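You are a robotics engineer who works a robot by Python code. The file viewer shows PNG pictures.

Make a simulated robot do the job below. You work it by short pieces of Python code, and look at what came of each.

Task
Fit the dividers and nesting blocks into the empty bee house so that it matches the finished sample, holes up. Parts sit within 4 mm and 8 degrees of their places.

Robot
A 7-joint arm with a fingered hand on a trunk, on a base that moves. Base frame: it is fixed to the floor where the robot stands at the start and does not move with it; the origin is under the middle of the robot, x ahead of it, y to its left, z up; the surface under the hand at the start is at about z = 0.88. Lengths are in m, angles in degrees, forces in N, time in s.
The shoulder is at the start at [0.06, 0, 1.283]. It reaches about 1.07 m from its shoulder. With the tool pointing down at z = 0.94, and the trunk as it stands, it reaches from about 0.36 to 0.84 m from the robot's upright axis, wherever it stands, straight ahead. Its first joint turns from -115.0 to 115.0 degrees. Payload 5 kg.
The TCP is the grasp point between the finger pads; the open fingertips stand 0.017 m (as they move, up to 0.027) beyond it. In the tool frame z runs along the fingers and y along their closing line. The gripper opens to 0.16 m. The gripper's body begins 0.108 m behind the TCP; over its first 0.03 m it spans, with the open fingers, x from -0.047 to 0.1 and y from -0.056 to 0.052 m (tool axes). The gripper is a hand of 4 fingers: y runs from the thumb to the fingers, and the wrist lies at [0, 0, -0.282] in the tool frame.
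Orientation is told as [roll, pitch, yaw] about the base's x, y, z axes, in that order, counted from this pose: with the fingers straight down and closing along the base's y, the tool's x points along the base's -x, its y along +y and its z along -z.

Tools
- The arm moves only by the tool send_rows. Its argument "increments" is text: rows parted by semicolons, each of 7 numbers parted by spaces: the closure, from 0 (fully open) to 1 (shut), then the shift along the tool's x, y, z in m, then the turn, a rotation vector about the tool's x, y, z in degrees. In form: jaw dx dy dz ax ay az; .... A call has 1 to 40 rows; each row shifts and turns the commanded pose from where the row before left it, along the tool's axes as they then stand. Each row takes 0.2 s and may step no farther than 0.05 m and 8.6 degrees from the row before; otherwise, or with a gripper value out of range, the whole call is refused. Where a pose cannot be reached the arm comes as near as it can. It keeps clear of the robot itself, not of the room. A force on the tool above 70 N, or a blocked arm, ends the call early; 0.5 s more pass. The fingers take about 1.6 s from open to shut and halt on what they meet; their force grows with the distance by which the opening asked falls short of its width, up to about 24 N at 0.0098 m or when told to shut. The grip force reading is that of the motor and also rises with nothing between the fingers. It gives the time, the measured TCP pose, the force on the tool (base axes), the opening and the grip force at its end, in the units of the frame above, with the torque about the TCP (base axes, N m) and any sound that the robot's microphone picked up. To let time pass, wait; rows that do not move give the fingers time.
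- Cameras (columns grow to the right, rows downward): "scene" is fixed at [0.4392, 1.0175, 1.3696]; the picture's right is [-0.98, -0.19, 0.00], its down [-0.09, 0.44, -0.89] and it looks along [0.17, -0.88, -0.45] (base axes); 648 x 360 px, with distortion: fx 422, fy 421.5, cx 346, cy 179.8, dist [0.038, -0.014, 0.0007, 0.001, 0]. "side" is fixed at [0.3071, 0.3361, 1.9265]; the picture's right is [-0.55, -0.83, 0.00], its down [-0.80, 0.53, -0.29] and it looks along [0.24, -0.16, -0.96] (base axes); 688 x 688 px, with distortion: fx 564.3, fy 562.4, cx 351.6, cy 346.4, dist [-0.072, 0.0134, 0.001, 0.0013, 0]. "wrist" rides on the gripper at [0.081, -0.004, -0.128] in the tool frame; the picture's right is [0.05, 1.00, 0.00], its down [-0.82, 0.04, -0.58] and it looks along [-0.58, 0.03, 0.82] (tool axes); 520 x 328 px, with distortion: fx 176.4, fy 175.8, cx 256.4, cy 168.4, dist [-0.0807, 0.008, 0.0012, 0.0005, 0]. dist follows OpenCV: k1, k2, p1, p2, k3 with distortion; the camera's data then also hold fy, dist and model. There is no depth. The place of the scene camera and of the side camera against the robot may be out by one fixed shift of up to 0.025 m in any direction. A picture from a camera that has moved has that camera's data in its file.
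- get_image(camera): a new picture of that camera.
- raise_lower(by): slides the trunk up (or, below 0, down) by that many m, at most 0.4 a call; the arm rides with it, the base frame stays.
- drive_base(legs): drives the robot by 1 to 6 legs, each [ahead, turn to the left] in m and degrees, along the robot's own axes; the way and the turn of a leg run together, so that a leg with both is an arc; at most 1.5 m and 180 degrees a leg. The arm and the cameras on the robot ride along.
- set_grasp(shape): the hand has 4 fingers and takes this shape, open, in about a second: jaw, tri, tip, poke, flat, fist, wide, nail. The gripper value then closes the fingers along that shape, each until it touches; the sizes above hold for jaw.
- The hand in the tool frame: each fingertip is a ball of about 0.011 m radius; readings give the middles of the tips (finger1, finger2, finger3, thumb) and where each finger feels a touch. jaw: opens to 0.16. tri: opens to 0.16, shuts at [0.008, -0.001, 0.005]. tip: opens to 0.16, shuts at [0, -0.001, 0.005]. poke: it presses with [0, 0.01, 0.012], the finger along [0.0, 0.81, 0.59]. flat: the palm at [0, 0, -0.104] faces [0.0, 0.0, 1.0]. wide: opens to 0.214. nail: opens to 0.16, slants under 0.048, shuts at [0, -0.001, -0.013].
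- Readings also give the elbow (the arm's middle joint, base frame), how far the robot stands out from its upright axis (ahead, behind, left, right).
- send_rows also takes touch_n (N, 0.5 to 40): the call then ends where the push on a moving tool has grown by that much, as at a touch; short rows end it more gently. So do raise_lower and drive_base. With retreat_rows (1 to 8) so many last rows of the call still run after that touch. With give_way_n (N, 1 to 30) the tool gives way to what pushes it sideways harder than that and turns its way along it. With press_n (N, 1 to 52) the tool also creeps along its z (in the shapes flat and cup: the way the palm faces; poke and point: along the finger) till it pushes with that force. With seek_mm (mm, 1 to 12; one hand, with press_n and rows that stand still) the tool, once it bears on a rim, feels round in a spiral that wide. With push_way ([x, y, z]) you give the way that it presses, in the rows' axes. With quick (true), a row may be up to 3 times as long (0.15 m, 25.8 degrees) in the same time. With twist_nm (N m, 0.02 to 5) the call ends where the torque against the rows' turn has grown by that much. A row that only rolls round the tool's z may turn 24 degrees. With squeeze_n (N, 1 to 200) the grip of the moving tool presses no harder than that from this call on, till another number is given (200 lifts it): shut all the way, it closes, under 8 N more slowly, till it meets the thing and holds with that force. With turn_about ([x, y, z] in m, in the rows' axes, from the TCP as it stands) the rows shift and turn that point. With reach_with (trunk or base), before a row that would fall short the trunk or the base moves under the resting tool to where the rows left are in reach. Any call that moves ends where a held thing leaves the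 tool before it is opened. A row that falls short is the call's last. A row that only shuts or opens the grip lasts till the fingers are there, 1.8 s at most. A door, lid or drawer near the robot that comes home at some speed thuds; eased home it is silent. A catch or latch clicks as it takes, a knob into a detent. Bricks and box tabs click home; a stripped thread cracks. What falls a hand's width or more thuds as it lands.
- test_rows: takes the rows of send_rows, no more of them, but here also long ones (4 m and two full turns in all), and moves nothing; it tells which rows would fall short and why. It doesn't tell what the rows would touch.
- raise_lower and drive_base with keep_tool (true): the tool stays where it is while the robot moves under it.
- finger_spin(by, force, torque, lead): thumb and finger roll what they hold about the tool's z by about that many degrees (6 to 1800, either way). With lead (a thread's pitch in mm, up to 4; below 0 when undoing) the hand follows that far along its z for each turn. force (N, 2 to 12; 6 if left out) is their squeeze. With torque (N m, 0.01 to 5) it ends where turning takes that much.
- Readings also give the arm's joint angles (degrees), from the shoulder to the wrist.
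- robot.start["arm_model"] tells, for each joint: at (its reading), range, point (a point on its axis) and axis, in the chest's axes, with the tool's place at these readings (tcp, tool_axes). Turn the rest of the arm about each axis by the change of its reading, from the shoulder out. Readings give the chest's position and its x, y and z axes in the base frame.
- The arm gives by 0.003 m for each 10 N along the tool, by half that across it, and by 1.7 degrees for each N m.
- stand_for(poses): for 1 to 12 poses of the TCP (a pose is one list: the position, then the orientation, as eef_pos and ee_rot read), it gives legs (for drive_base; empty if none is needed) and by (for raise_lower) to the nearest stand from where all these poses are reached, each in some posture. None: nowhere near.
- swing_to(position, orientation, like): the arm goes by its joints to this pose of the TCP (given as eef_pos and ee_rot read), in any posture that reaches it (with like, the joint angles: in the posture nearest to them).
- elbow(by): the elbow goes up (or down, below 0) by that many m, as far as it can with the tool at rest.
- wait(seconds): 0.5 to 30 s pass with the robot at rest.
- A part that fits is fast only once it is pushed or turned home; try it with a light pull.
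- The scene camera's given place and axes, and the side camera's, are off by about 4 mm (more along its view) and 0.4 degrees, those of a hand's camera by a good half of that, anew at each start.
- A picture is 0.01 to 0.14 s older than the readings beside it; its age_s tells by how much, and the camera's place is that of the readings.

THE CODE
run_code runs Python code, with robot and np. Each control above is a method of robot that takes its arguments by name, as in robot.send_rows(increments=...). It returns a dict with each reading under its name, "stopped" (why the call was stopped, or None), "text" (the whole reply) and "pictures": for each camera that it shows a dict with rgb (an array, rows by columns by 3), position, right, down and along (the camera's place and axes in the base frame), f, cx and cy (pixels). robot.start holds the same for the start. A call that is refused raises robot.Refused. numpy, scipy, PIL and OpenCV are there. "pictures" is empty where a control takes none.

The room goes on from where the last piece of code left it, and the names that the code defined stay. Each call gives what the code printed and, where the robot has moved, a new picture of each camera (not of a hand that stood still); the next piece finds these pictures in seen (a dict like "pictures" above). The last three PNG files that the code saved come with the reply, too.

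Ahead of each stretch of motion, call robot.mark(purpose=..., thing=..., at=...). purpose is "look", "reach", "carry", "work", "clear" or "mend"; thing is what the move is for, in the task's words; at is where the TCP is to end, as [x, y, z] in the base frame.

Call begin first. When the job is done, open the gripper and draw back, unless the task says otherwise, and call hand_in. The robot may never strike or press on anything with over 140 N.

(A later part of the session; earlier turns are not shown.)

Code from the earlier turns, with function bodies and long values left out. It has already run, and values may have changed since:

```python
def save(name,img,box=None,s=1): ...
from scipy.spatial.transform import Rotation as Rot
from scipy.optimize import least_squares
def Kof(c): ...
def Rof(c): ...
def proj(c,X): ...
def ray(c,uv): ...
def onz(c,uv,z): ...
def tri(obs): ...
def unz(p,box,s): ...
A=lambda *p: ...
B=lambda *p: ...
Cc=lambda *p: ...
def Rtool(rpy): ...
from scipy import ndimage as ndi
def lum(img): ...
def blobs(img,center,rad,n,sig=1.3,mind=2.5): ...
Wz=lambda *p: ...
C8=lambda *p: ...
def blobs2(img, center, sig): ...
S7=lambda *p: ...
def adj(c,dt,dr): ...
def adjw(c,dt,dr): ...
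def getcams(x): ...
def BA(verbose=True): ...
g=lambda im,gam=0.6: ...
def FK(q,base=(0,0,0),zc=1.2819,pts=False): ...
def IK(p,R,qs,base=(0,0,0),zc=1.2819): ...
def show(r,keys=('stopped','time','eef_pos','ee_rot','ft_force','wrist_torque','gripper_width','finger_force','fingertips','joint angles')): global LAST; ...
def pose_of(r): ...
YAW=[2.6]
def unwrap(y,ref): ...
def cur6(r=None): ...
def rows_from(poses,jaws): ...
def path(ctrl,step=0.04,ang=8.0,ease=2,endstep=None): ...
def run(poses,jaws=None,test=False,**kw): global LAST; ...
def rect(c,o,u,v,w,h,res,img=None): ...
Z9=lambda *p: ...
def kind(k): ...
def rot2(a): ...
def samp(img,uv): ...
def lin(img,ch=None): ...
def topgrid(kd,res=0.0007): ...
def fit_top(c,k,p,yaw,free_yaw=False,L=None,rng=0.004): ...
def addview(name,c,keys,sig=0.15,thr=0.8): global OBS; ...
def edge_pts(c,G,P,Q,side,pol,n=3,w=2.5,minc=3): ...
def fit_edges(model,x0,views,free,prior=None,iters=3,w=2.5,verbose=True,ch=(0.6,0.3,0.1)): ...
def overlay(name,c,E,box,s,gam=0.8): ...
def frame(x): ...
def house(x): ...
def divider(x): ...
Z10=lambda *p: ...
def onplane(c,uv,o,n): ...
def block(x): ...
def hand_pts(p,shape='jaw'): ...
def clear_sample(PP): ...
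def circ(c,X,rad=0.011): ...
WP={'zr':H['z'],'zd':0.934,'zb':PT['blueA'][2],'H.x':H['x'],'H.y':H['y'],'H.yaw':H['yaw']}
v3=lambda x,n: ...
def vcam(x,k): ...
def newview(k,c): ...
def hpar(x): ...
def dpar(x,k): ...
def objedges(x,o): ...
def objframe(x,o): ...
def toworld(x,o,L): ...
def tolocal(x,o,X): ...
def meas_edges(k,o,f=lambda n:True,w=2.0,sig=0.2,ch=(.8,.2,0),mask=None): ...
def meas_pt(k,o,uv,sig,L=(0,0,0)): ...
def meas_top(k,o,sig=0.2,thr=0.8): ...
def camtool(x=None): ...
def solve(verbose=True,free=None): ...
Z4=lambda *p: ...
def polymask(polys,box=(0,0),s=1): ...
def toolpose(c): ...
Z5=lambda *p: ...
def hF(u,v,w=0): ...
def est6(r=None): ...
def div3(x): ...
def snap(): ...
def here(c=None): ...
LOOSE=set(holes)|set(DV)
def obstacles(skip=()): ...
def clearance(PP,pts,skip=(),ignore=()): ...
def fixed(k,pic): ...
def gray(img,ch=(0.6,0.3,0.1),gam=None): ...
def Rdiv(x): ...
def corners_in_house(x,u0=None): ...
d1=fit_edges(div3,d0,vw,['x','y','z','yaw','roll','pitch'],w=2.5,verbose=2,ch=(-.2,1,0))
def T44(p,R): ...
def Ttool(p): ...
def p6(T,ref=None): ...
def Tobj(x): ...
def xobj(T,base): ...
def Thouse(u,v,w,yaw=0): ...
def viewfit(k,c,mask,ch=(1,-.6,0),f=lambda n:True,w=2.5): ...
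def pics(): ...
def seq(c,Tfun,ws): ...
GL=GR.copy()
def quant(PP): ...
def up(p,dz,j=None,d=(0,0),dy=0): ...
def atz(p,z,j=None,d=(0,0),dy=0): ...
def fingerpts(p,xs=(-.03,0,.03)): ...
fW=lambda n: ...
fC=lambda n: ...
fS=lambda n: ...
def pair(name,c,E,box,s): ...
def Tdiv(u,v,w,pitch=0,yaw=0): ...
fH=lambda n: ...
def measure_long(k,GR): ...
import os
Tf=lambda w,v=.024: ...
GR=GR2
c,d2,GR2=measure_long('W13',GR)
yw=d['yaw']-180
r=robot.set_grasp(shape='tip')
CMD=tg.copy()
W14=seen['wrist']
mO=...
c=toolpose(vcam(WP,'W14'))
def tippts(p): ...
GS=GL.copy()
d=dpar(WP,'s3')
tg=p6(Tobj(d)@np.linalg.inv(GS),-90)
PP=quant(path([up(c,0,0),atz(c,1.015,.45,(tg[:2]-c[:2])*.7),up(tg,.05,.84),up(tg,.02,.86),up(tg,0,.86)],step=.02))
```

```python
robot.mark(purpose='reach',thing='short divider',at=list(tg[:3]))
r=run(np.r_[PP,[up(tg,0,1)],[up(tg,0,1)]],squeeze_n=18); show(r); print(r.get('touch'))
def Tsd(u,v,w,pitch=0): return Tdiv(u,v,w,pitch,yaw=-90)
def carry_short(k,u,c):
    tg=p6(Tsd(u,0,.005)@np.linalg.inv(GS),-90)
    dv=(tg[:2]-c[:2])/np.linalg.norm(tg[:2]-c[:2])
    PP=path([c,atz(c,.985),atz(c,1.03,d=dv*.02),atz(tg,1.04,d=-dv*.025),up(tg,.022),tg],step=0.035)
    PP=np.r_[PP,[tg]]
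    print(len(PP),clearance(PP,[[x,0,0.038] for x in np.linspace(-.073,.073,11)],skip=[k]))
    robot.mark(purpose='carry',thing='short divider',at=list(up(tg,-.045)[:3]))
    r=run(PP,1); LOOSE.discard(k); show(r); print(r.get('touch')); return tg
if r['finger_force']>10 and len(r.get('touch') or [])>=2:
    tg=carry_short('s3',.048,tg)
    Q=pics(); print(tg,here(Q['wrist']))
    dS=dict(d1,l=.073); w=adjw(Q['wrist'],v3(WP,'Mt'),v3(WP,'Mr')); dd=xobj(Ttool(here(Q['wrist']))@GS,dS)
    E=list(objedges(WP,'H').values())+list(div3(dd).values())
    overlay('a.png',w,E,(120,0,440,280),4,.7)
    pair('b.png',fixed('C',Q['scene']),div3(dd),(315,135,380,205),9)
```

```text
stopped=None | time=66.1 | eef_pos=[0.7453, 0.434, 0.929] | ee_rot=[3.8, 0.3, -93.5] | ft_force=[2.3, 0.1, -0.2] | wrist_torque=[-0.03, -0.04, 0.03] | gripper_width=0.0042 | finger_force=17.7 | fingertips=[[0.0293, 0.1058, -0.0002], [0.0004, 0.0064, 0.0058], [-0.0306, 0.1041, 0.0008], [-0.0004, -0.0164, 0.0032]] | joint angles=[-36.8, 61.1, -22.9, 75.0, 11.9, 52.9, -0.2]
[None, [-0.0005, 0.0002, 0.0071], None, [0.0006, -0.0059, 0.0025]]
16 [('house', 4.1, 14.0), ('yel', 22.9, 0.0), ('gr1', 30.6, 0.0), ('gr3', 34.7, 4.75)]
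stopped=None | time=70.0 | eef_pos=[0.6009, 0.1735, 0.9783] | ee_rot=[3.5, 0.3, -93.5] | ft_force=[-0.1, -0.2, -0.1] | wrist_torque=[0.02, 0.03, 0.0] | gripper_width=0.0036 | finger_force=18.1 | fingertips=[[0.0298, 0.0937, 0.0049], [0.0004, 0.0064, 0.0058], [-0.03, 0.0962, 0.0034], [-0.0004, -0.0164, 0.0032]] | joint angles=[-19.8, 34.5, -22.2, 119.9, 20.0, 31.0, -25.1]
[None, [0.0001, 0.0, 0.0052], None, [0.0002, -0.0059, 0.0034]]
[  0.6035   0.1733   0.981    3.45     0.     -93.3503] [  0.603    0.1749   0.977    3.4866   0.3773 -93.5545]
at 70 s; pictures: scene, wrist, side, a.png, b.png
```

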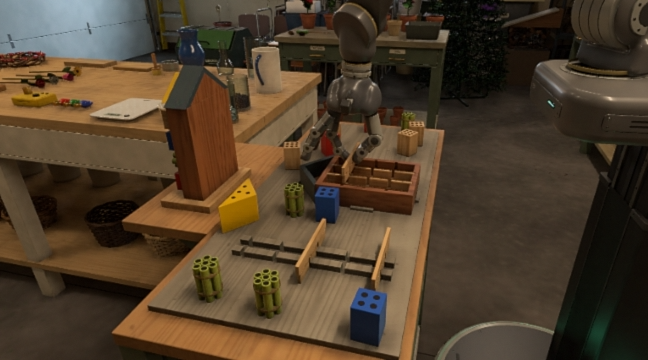

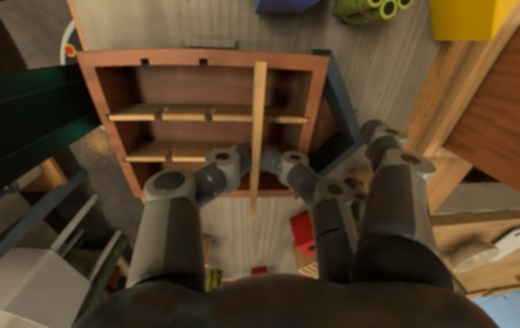

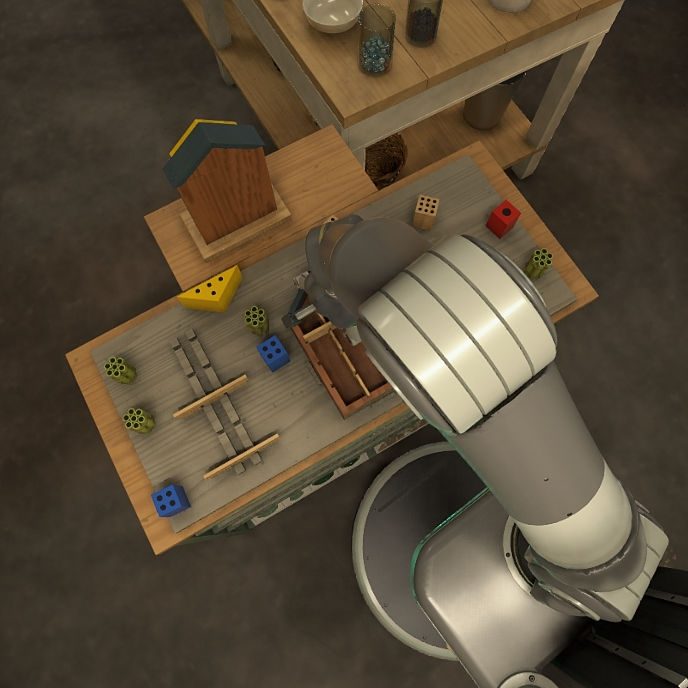

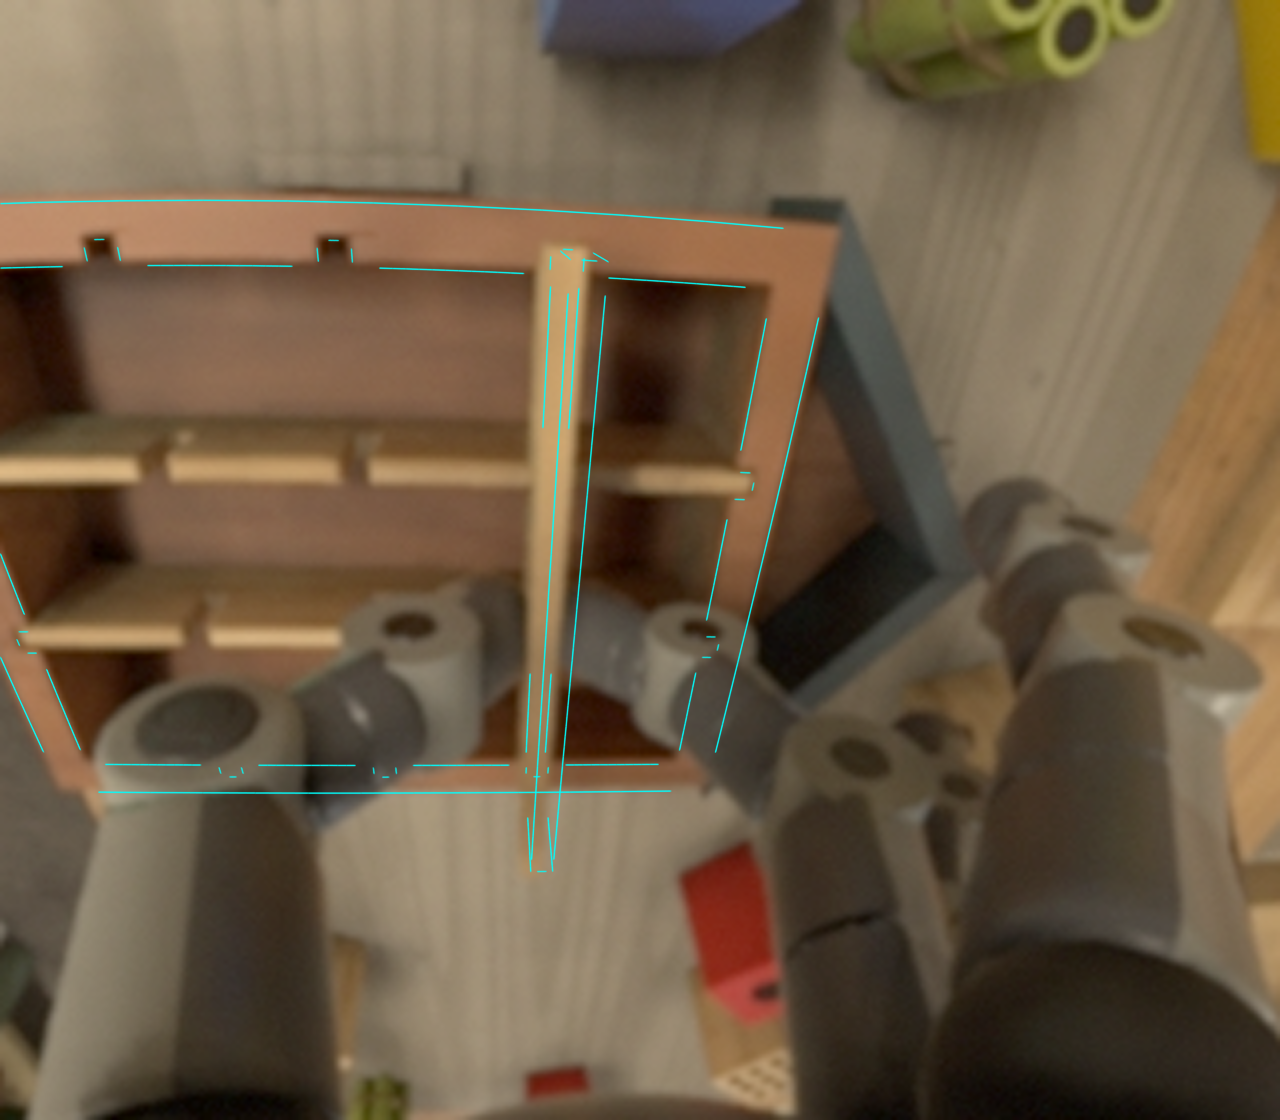

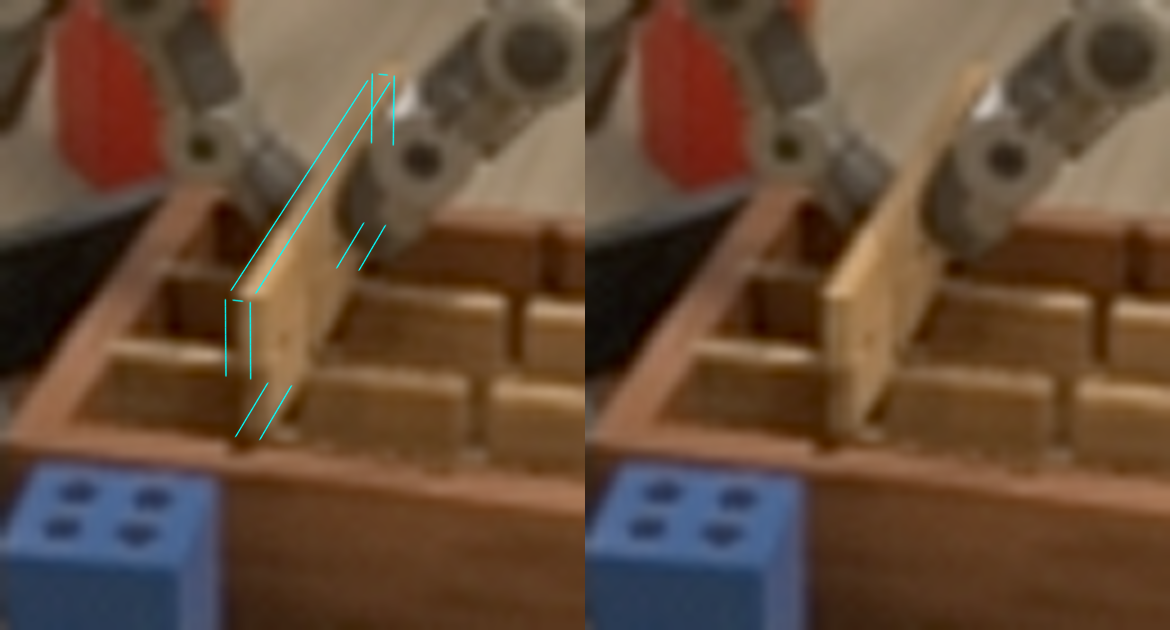

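```python
r=robot.wait(seconds=0.5); show(r)
mT=polymask([[(122,328),(132,240),(143,185),(162,167),(195,165),(205,150),(235,142),(252,146),(250,172),(215,200),(205,212),(205,290)],[(262,143),(280,148),(300,150),(320,175),(350,180),(365,178),(360,125),(380,117),(406,135),(436,165),(430,200),(470,328),(305,328),(310,205),(262,172)],[(70,328),(110,295),(250,274),(400,285),(470,328)]])
mTd=mT|polymask([[(250,55),(272,55),(260,222),(246,222)]])
def viewfit(k,c,mask,ch=(1,-.6,0),f=lambda n:True,w=2.5,verbose=True,edges=None):
    """pose of one wrist picture from the house's edges; the calibration stays as it is"""
    c0=adjw(c,v3(WP,'Mt'),v3(WP,'Mr')); G=gray(c['rgb'],ch); E=edges or objedges(WP,'H'); x=np.zeros(6)
    for it in range(3):
        cc=adj(c0,x[:3],x[3:]); X=[];U=[];N=[]
        for nm,(P,Qq,sd,pol,n) in E.items():
            if not f(nm): continue
            for i in range(n):
                A_,B_=P+(Qq-P)*i/n,P+(Qq-P)*(i+1)/n
                uv=np.round(proj(cc,[A_,(A_+B_)/2,B_])).astype(int)
                if uv.min()<0 or uv[:,0].max()>=520 or uv[:,1].max()>=328 or mask[uv[:,1],uv[:,0]].any(): continue
                for t,uv,nr,gq in edge_pts(cc,G,A_,B_,sd,pol,1,w if it==0 else 1.5): X.append(A_+(B_-A_)*t);U.append(uv);N.append(nr)
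        X,U,N=map(np.array,(X,U,N))
        s=least_squares(lambda x: np.r_[((proj(adj(c0,x[:3],x[3:]),X)-U)*N).sum(1)/.3,x[:3]/.0008,x[3:]/.0015],x,loss='soft_l1',x_scale=.001); x=s.x
    if verbose: print(k,'dt',(x[:3]*1000).round(1),'dr',np.degrees(x[3:]).round(2),'n',len(X),'rms %.2f'%(.3*np.sqrt(np.mean(s.fun[:len(X)]**2))))
    return adj(c0,x[:3],x[3:])
fH2=lambda n: not(n[:2] in('sl','sb') and (n[2] in 'FN' or int(n[3]) in DONE))
DONE=set()
def sdc(x):
    Rr=Rdiv(x); o=np.array([x['x'],x['y'],x['z']])
    return (tolocal(WP,'H',np.array([o+Rr@[s*.073,0,w] for w in(-.02,) for s in(-1,1)]+[o+Rr@[0,0,-.04]]))*1000).round(1).tolist()
def measure_short(GR,pics_=True,w0=2.5):
    Q=pics(); w=viewfit('W',Q['wrist'],mTd,f=fH2,w=3); c=toolpose(w); c[5]=unwrap(c[5],YAW[0])
    dd=xobj(Ttool(c)@GR,dS); print('by the arm',sdc(dd))
    vw=[(w,lambda n:n in('topP0','topM0','topP1','topM1','topP3','topM3','endM','endP')),(fixed('C',Q['scene']),lambda n:n in('topP0','topP1','topP2','topP3','topM0','vendbP','vendbM','botBM','endM'))]
    d=fit_edges(div3,dd,vw,['x','y','z','yaw','roll','pitch'],w=w0,verbose=2,ch=(-.2,1,0),prior={'roll':(dd['roll'],1.5),'pitch':(dd['pitch'],2)}); print('seen: left tab, right tab, foot',sdc(d))
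    if pics_:
        pair('a.png',w,list(objedges(WP,'H').values())+[e for n,e in div3(d).items() if n not in('botAP','botBP')],(205,40,305,240),6)
        u=proj(vcam(WP,'C'),[d['x'],d['y'],d['z']])[0].astype(int)
        pair('b.png',fixed('C',Q['scene']),div3(d),(u[0]-28,u[1]-25,u[0]+28,u[1]+40),11)
    return c,d,np.linalg.inv(Ttool(c))@Tobj(d)
G0=GS.copy(); G0[:3,3]=[0,-.0040,-.0035]
c,d2,GR=measure_short(G0,w0=3); print(c); print(GR)
```

```text
stopped=None | time=70.5 | eef_pos=[0.6009, 0.1735, 0.9783] | ee_rot=[3.5, 0.3, -93.5] | ft_force=[0.6, 0.5, -1.0] | wrist_torque=[0.01, -0.03, -0.01] | gripper_width=0.0036 | finger_force=18.3 | fingertips=[[0.0298, 0.0937, 0.0049], [0.0004, 0.0064, 0.0058], [-0.03, 0.0962, 0.0034], [-0.0004, -0.0164, 0.0032]] | joint angles=[-19.8, 34.5, -22.2, 119.9, 20.0, 31.0, -25.1]
W dt [ 0.  -0.9 -0.4] dr [-0.03  0.01 -0.03] n 19 rms 0.22
by the arm [[44.1, 73.7, 21.4], [43.5, -72.3, 20.5], [43.8, 0.9, 1.0]]
x=0.5985(0.0003) y=0.1760(0.0001) z=0.9829(0.0010) yaw=-94.2386(0.4018) roll=1.3920(0.7657) pitch=-0.4698(0.8648) n 12 rms px 0.17
  view 0 {'topP0': [-0.15], 'topP1': [0.39], 'topM1': [0.16], 'endM': [-0.02]}
  view 1 {'topP0': [0.2], 'topP1': [0.25], 'topP3': [-0.13], 'topM0': [0.0], 'endM': [0.14], 'vendbP': [0.09], 'botBM': [-0.05], 'vendbM': [-0.06]}
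seen: left tab, right tab, foot [[45.0, 75.2, 23.3], [42.8, -70.8, 24.5], [44.4, 2.0, 3.9]]
[  0.603    0.1739   0.9767   3.4872   0.3472 -93.5811]
[[-0.9998 -0.0111  0.0145  0.0018]
 [-0.0106  0.9993  0.0366 -0.0042]
 [-0.0149  0.0365 -0.9992 -0.0064]
 [ 0.      0.      0.      1.    ]]
at 71 s; pictures: scene, wrist, side, a.png, b.png
```

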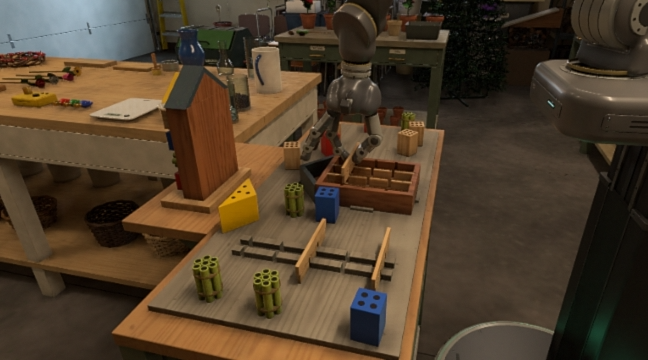

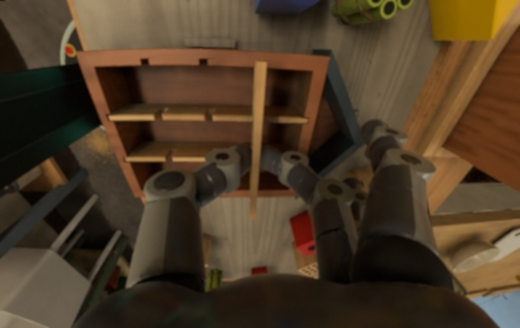

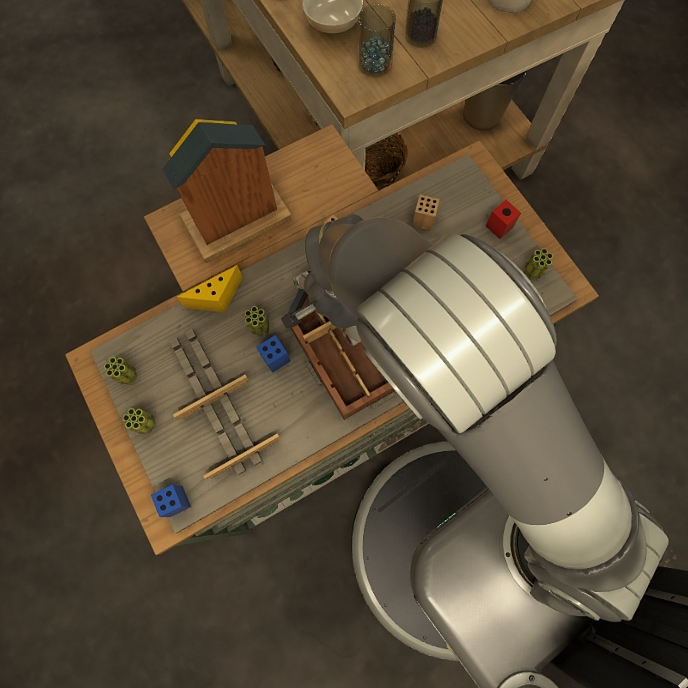

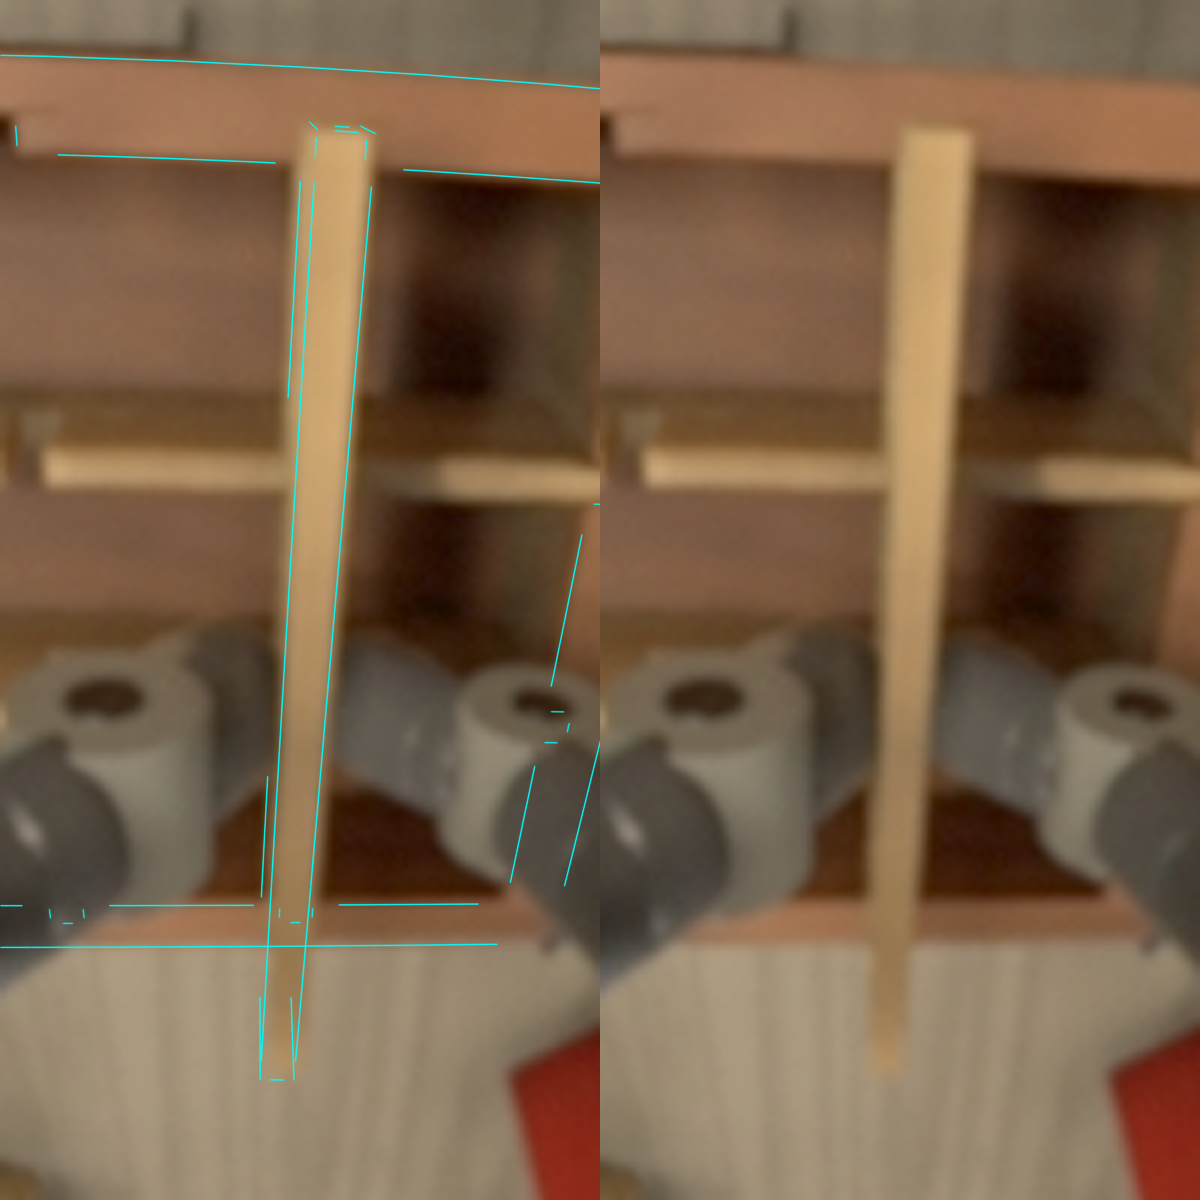

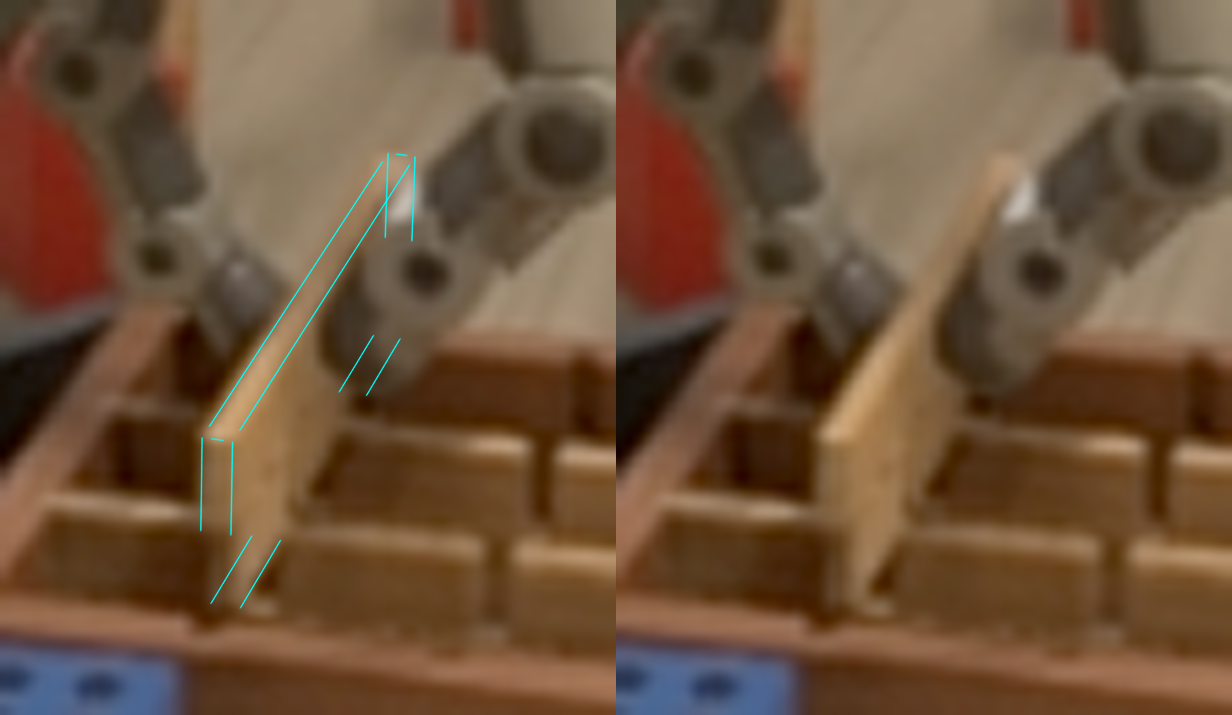

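```python
_gray=gray; _edge=edge_pts
def gray(img,ch=(0.6,0.3,0.1),gam=None):
    if isinstance(ch,str):
        return np.array([_gray(img,k) for k in((.2,.4,.1),(1.2,-1.2,0),(.7,.7,-1.4))]).transpose(1,2,0)
    return _gray(img,ch,gam)
def edge_pts(c,G,P,Q,side,pol,n=3,w=2.5,minc=3):
    if G.ndim==2: return _edge(c,G,P,Q,side,pol,n,w,minc)
    P,Q=np.array(P,float),np.array(Q,float); out=[]
    for i in range(n):
        t=np.linspace(i/n,(i+1)/n,25); X=P+(Q-P)*t[:,None]; uv=proj(c,X)
        if ((X-c['position'])@c['along']).min()<0.02 or uv.min()<4 or uv[:,0].max()>G.shape[1]-5 or uv[:,1].max()>G.shape[0]-5: continue
        tg=uv[-1]-uv[0]; nr=np.array([-tg[1],tg[0]])/np.linalg.norm(tg)
        if (proj(c,X[12]+np.array(side)*0.001)[0]-uv[12])@nr<0: nr=-nr
        s=np.arange(-w-1,w+1.01,0.05); pp=(uv[None]+s[:,None,None]*nr).reshape(-1,2)
        pr=np.array([samp(G[...,k],pp).reshape(len(s),-1).mean(1) for k in range(3)])
        gr=np.linalg.norm(np.gradient(ndi.gaussian_filter1d(pr,6,mode='nearest',axis=1),s,axis=1),axis=0)
        pk=[j for j in range(1,len(s)-1) if gr[j]>gr[j-1] and gr[j]>=gr[j+1] and abs(s[j])<=w and gr[j]>minc]
        if not pk: continue
        j=max(pk,key=lambda j:gr[j]*np.exp(-.5*(s[j]/w)**2))
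        out.append((t[12],uv[12]+s[j]*nr,nr,gr[j]))
    return out
_div3=div3
def sdiv(x):
    E=_div3(x); Rr=Rdiv(x); o=np.array([x['x'],x['y'],x['z']]); F=lambda u,v,w=0: o+Rr@np.array([u,v,w]); U,V,Wv=Rr.T
    for sg,nm in((1,'P'),(-1,'M')):
        for i,(a_,b_) in enumerate([(-.07,-.055),(-.05,-.035),(-.02,-.005),(.0,.015),(.045,.057),(.058,.071)]): E[f'T{nm}{i}']=(F(a_,sg*.003),F(b_,sg*.003),-sg*V,0,1)
    return E
def measure_short(GR,pics_=True,w0=2.2,v=2):
    Q=pics(); w=viewfit('W',Q['wrist'],mTd,f=fH2,w=3); c=toolpose(w); c[5]=unwrap(c[5],YAW[0])
    dd=xobj(Ttool(c)@GR,dS); print('by the arm',sdc(dd))
    vw=[(w,lambda n:n[0]=='T' or n in('endM','endP')),(fixed('C',Q['scene']),lambda n:n in('topP0','topP1','topP3','topM0','topM3','vendbP','vendbM','botBM','endM','endP'))]
    d=fit_edges(sdiv,dd,vw,['x','y','z','yaw','roll','pitch'],w=w0,verbose=v,ch='rgb',prior={'roll':(dd['roll'],1.5),'pitch':(dd['pitch'],2)}); print('seen: left tab, right tab, foot',sdc(d))
    if pics_:
        pair('a.png',w,list(objedges(WP,'H').values())+[e for n,e in _div3(d).items() if n not in('botAP','botBP')],(205,40,305,240),6)
        u=proj(vcam(WP,'C'),[d['x'],d['y'],d['z']])[0].astype(int)
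        pair('b.png',fixed('C',Q['scene']),_div3(d),(u[0]-28,u[1]-25,u[0]+28,u[1]+40),11)
    return c,d,np.linalg.inv(Ttool(c))@Tobj(d)
c,d2,GR=measure_short(GR,w0=2.5); print(c); print(GR)
```

```text
W dt [ 0.  -0.9 -0.3] dr [-0.03  0.01 -0.04] n 19 rms 0.23
by the arm [[45.0, 75.2, 23.3], [42.8, -70.8, 24.5], [44.4, 2.0, 3.9]]
x=0.5990(0.0001) y=0.1759(0.0001) z=0.9825(0.0003) yaw=-93.6018(0.0961) roll=2.0264(0.7514) pitch=-0.2674(0.2301) n 23 rms px 0.37
  view 0 {'endP': [-0.11], 'endM': [-0.05], 'TP0': [-0.0], 'TP1': [0.15], 'TP2': [0.15], 'TP3': [0.05], 'TP4': [0.2], 'TP5': [-0.05], 'TM1': [1.15], 'TM2': [0.4], 'TM3': [0.2], 'TM4': [0.3], 'TM5': [-0.45]}
  view 1 {'topP0': [0.3], 'topP1': [0.25], 'topP3': [0.5], 'endP': [0.19], 'topM0': [0.05], 'topM3': [0.8], 'endM': [0.1], 'vendbP': [0.15], 'botBM': [0.09], 'vendbM': [0.3]}
seen: left tab, right tab, foot [[44.9, 75.2, 23.2], [44.3, -70.7, 23.8], [45.3, 2.2, 3.5]]
[  0.603    0.1739   0.9767   3.4865   0.3474 -93.5887]
[[-0.9999  0.0002  0.0107  0.0018]
 [ 0.0004  0.9997  0.0255 -0.0038]
 [-0.0107  0.0255 -0.9996 -0.006 ]
 [ 0.      0.      0.      1.    ]]
at 71 s; pictures: a.png, b.png
```

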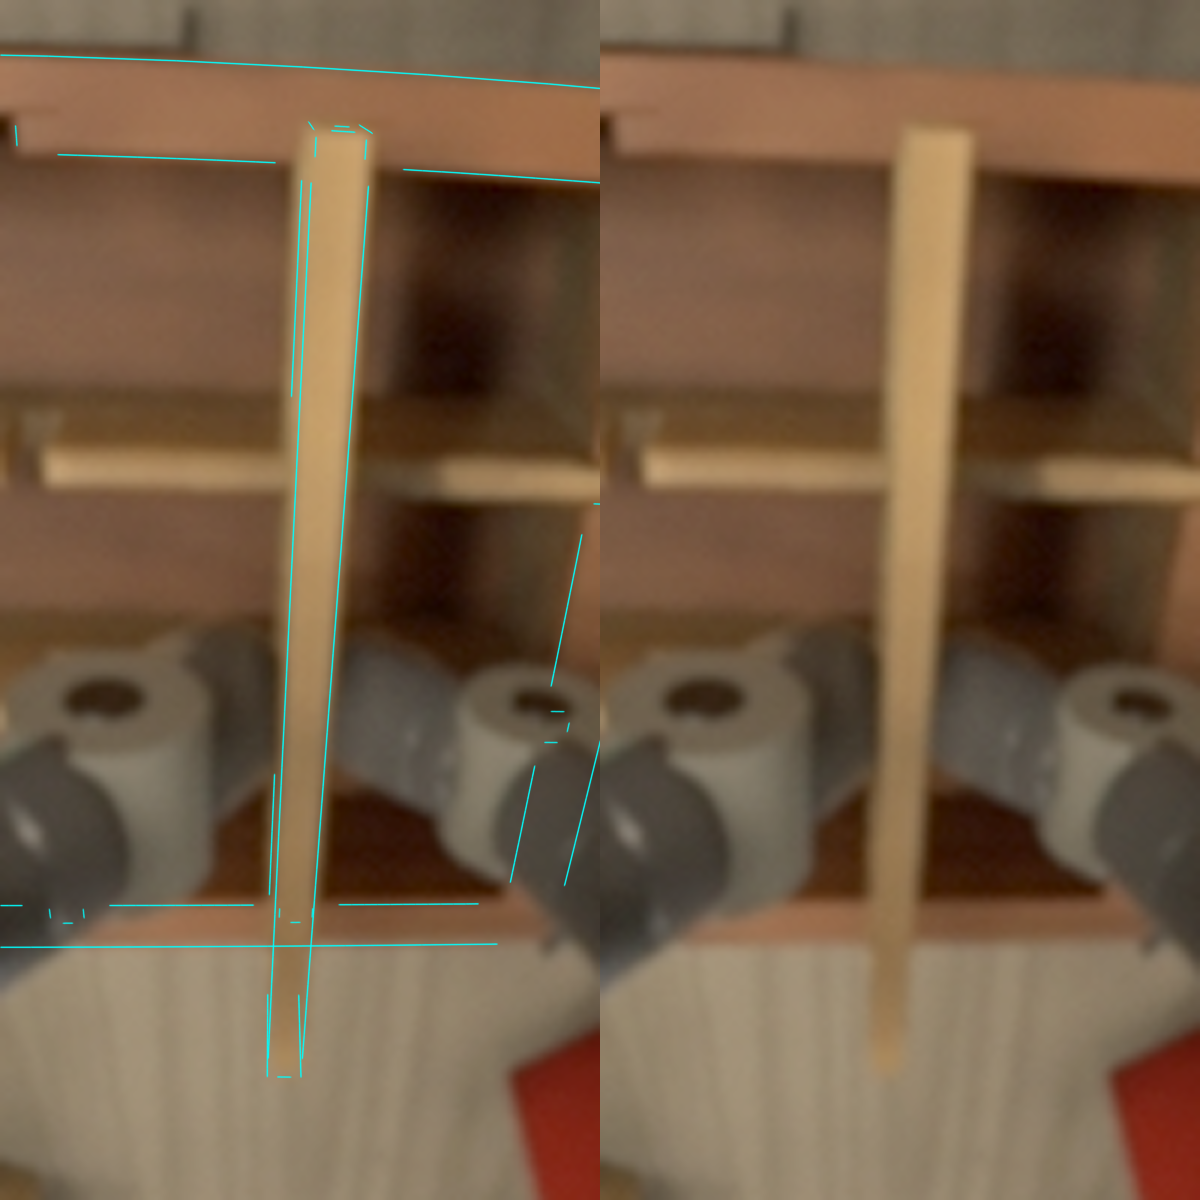

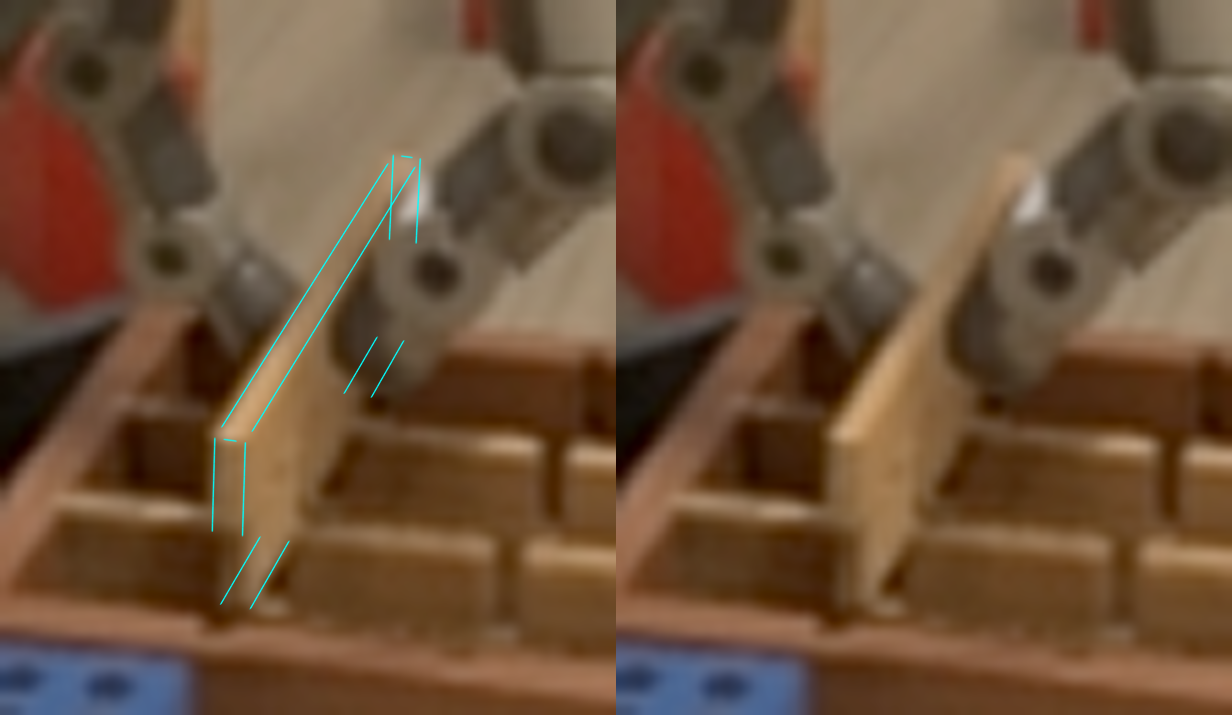

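```python
r=run(np.array([c,c,c,c]),1,squeeze_n=7); show(r); print(r.get('touch'))
```

```text
stopped=None | time=71.6 | eef_pos=[0.6009, 0.1735, 0.9783] | ee_rot=[3.5, 0.3, -93.5] | ft_force=[0.1, 0.1, 0.2] | wrist_torque=[-0.01, -0.06, -0.01] | gripper_width=0.0024 | finger_force=7.5 | fingertips=[[0.0298, 0.0937, 0.0049], [-0.0002, 0.0085, 0.0062], [-0.0296, 0.095, 0.0045], [0.0006, -0.0174, 0.0035]] | joint angles=[-19.8, 34.5, -22.2, 119.9, 20.0, 31.0, -25.1]
[None, [0.0, -0.0002, 0.0062], None, [-0.0003, -0.0051, 0.0039]]
at 72 s; pictures: scene, wrist, side
```

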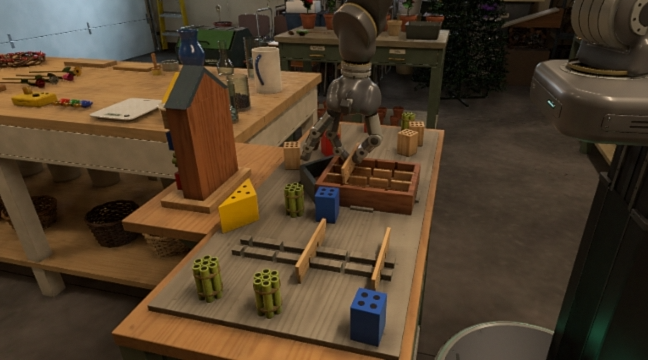

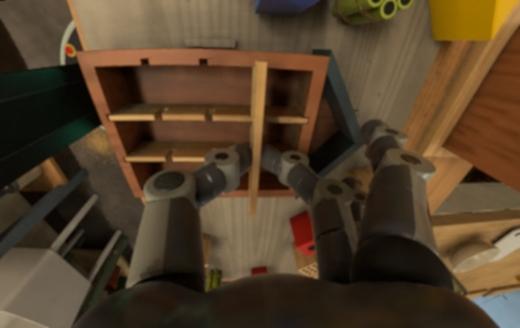

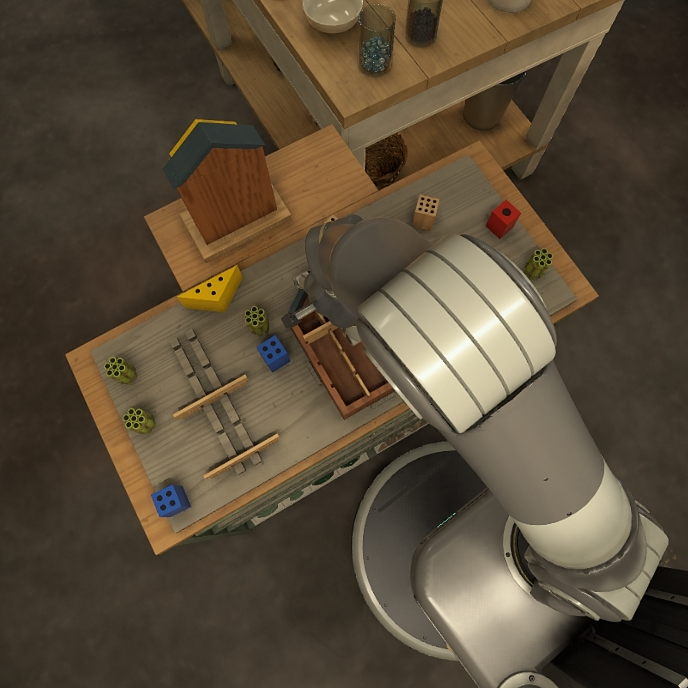

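```python
def measure_short(GR,pics_=True,w0=2.2,v=1):
    Q=pics(); w=viewfit('W',Q['wrist'],mTd,f=fH2,w=3,verbose=v>1); c=toolpose(w); c[5]=unwrap(c[5],YAW[0])
    dd=xobj(Ttool(c)@GR,dS); print('by the arm',sdc(dd))
    vw=[(w,lambda n:n[:2]=='TP' or n in('endM','endP','TM5','BM0','BM1','BM2')),(fixed('C',Q['scene']),lambda n:n in('topP0','topP1','topP3','topM0','topM3','vendbP','vendbM','endM','endP') or (n=='botBM' and dd['z']>WP['zr']+.039))]
    d=fit_edges(sdiv2,dd,vw,['x','y','z','yaw','roll','pitch'],w=w0,verbose=v,ch='rgb',prior={'roll':(dd['roll'],2),'pitch':(dd['pitch'],2)}); print('seen: left tab, right tab, foot',sdc(d))
    if pics_:
        pair('a.png',w,list(objedges(WP,'H').values())+[e for n,e in _div3(d).items() if n not in('botAP','botBP')],(205,40,305,240),6)
        u=proj(vcam(WP,'C'),[d['x'],d['y'],d['z']])[0].astype(int)
        pair('b.png',fixed('C',Q['scene']),_div3(d),(u[0]-28,u[1]-25,u[0]+28,u[1]+40),11)
    return c,d,np.linalg.inv(Ttool(c))@Tobj(d)
def sdiv2(x):
    E=sdiv(x); Rr=Rdiv(x); o=np.array([x['x'],x['y'],x['z']]); F=lambda u,v,w=0: o+Rr@np.array([u,v,w]); U,V,Wv=Rr.T
    for i,(a_,b_) in enumerate([(-.062,-.048),(-.047,-.033),(.036,.058)]): E[f'BM{i}']=(F(a_,-.003,-.04),F(b_,-.003,-.04),V,0,1)
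    return E
G0=GR.copy(); G0[:3,:3]=Rot.from_euler('x',2.5,degrees=True).as_matrix()@G0[:3,:3]
print(G0)
c,d2,GR=measure_short(G0,w0=2.5,v=2); print(c); print(GR)
```

```text
[[-0.9999  0.0002  0.0107  0.0018]
 [ 0.0009  0.9976  0.0691 -0.0038]
 [-0.0107  0.0691 -0.9976 -0.006 ]
 [ 0.      0.      0.      1.    ]]
W dt [ 0.1 -0.9 -0.3] dr [-0.03  0.01 -0.04] n 19 rms 0.21
by the arm [[44.0, 75.2, 23.2], [43.4, -70.8, 23.8], [43.5, 2.1, 3.5]]
x=0.5994(0.0001) y=0.1758(0.0001) z=0.9813(0.0004) yaw=-93.6330(0.0954) roll=-1.4536(0.2316) pitch=-0.1186(0.3067) n 22 rms px 0.31
  view 0 {'endP': [-0.17], 'endM': [-0.06], 'TP0': [-0.15], 'TP1': [0.01], 'TP2': [0.06], 'TP3': [0.11], 'TP4': [0.11], 'TP5': [-0.08], 'TM5': [0.53], 'BM0': [0.22], 'BM1': [0.02], 'BM2': [-0.1]}
  view 1 {'topP0': [0.34], 'topP1': [0.3], 'topP3': [0.45], 'endP': [0.54], 'topM0': [0.06], 'topM3': [0.85], 'endM': [0.22], 'vendbP': [0.0], 'botBM': [-0.34], 'vendbM': [0.35]}
seen: left tab, right tab, foot [[44.1, 75.3, 22.2], [43.4, -70.7, 22.5], [43.3, 2.2, 2.3]]
[  0.603    0.1739   0.9768   3.4872   0.3471 -93.5924]
[[-1.     -0.0009  0.0081  0.0017]
 [-0.0002  0.9963  0.0861 -0.0034]
 [-0.0082  0.0861 -0.9963 -0.0048]
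 [ 0.      0.      0.      1.    ]]
at 72 s; pictures: a.png, b.png
```

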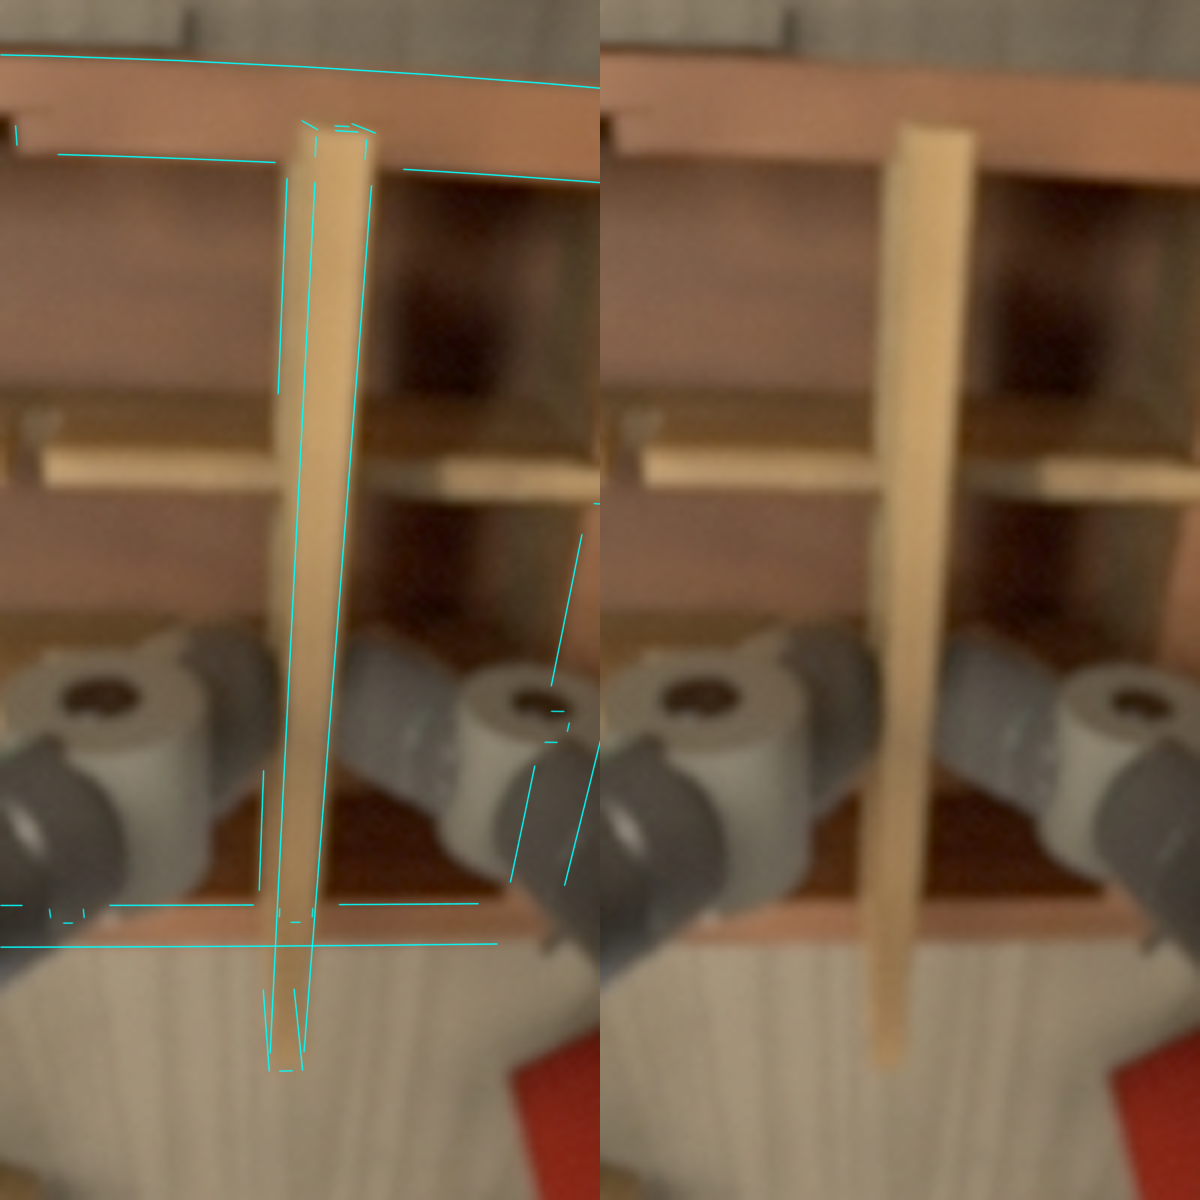

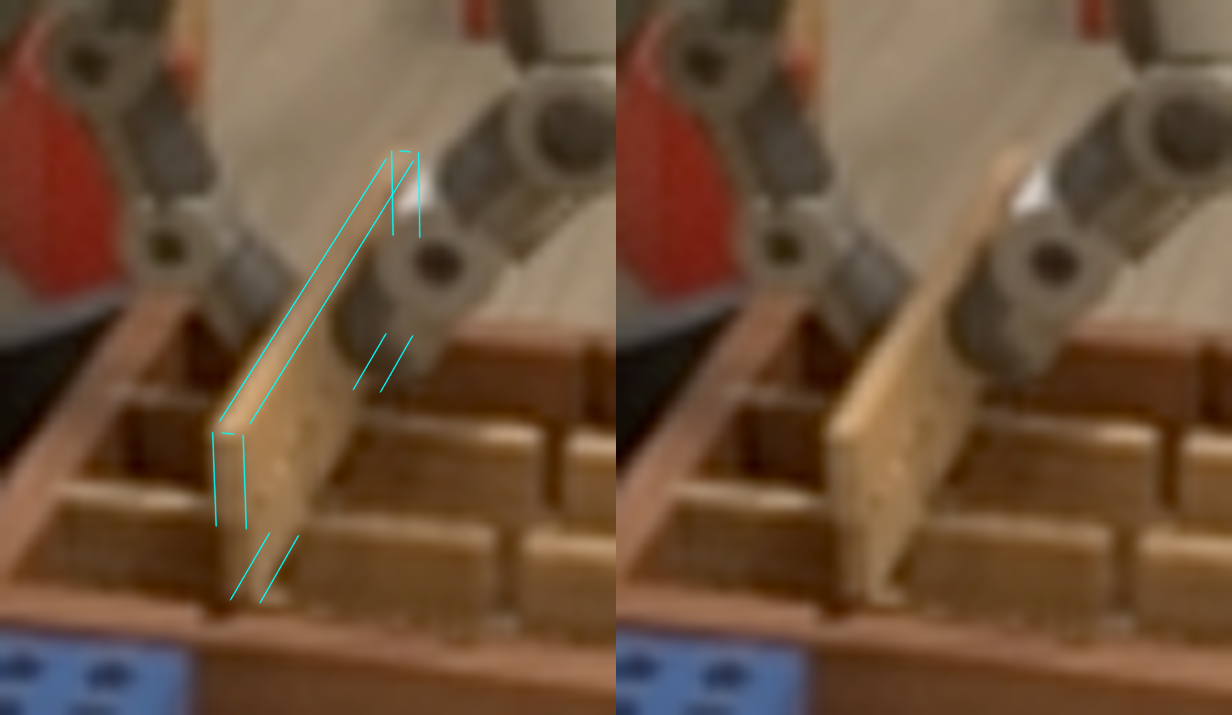

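```python
def Tmid(u,v,w,roll=0,yaw=-90):
    """short divider with the underside of its tabs at (u,v,w) of the house"""
    return Thouse(u,v,w,yaw)@T44([0,0,0],Rot.from_euler('x',roll,degrees=True).as_matrix())@T44([0,0,.02],np.eye(3))
def err_short(d,u):
    a,b,f=np.array(sdc(d)); return a[0]-u*1000,b[0]-u*1000,(a[1]+b[1])/2,f[1],(a[2]+b[2])/2
def idle_gap(p):
    X=np.array([[.03,.093,.005],[-.03,.093,.005]])@Rtool(p[3:6]).T+p[:3]; return (X[:,2].min()-.011-WP['zr'])*1000
u=.048
tg=p6(Tmid(u,0,.022,1.5)@np.linalg.inv(GR))
r=run(np.array([c,(c+tg)/2,tg,tg,tg]),1); c,d2,GR=measure_short(GR); e=err_short(d2,u); print(e,(c-tg)*[1000,1000,1000,1,1,1])
if abs(e[3])<0.8:
    PP=np.array([c]+[p6(Tmid(u,0,w,1.5)@np.linalg.inv(GR)) for w in(.021,.0198,.0185,.016,.012,.008,.0045,.0025,.0025)]); tg=PP[-1]; print('idle gap',idle_gap(tg))
    r=run(PP,1,touch_n=2.5); show(r); c,d2,GR=measure_short(GR); e=err_short(d2,u); print(e,(c-tg)*[1000,1000,1000,1,1,1])
```

```text
by the arm [[48.7, 71.8, 22.7], [48.8, -74.2, 23.1], [49.3, -1.3, 2.9]]
x=0.6027(0.0001) y=0.1722(0.0001) z=0.9823(0.0003) yaw=-93.3517(0.1016) roll=2.1996(0.2190) pitch=-0.2521(0.2380) n 22 rms px 0.35
seen: left tab, right tab, foot [[48.6, 71.7, 23.0], [48.6, -74.2, 23.6], [49.4, -1.3, 3.3]]
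(np.float64(0.6000000000000014), np.float64(0.6000000000000014), np.float64(-1.25), np.float64(-1.3), np.float64(23.3)) [ 0.5737 -1.2071  0.9176  0.2902 -0.1463  0.0302]
at 73 s; pictures: scene, wrist, side, a.png, b.png
```

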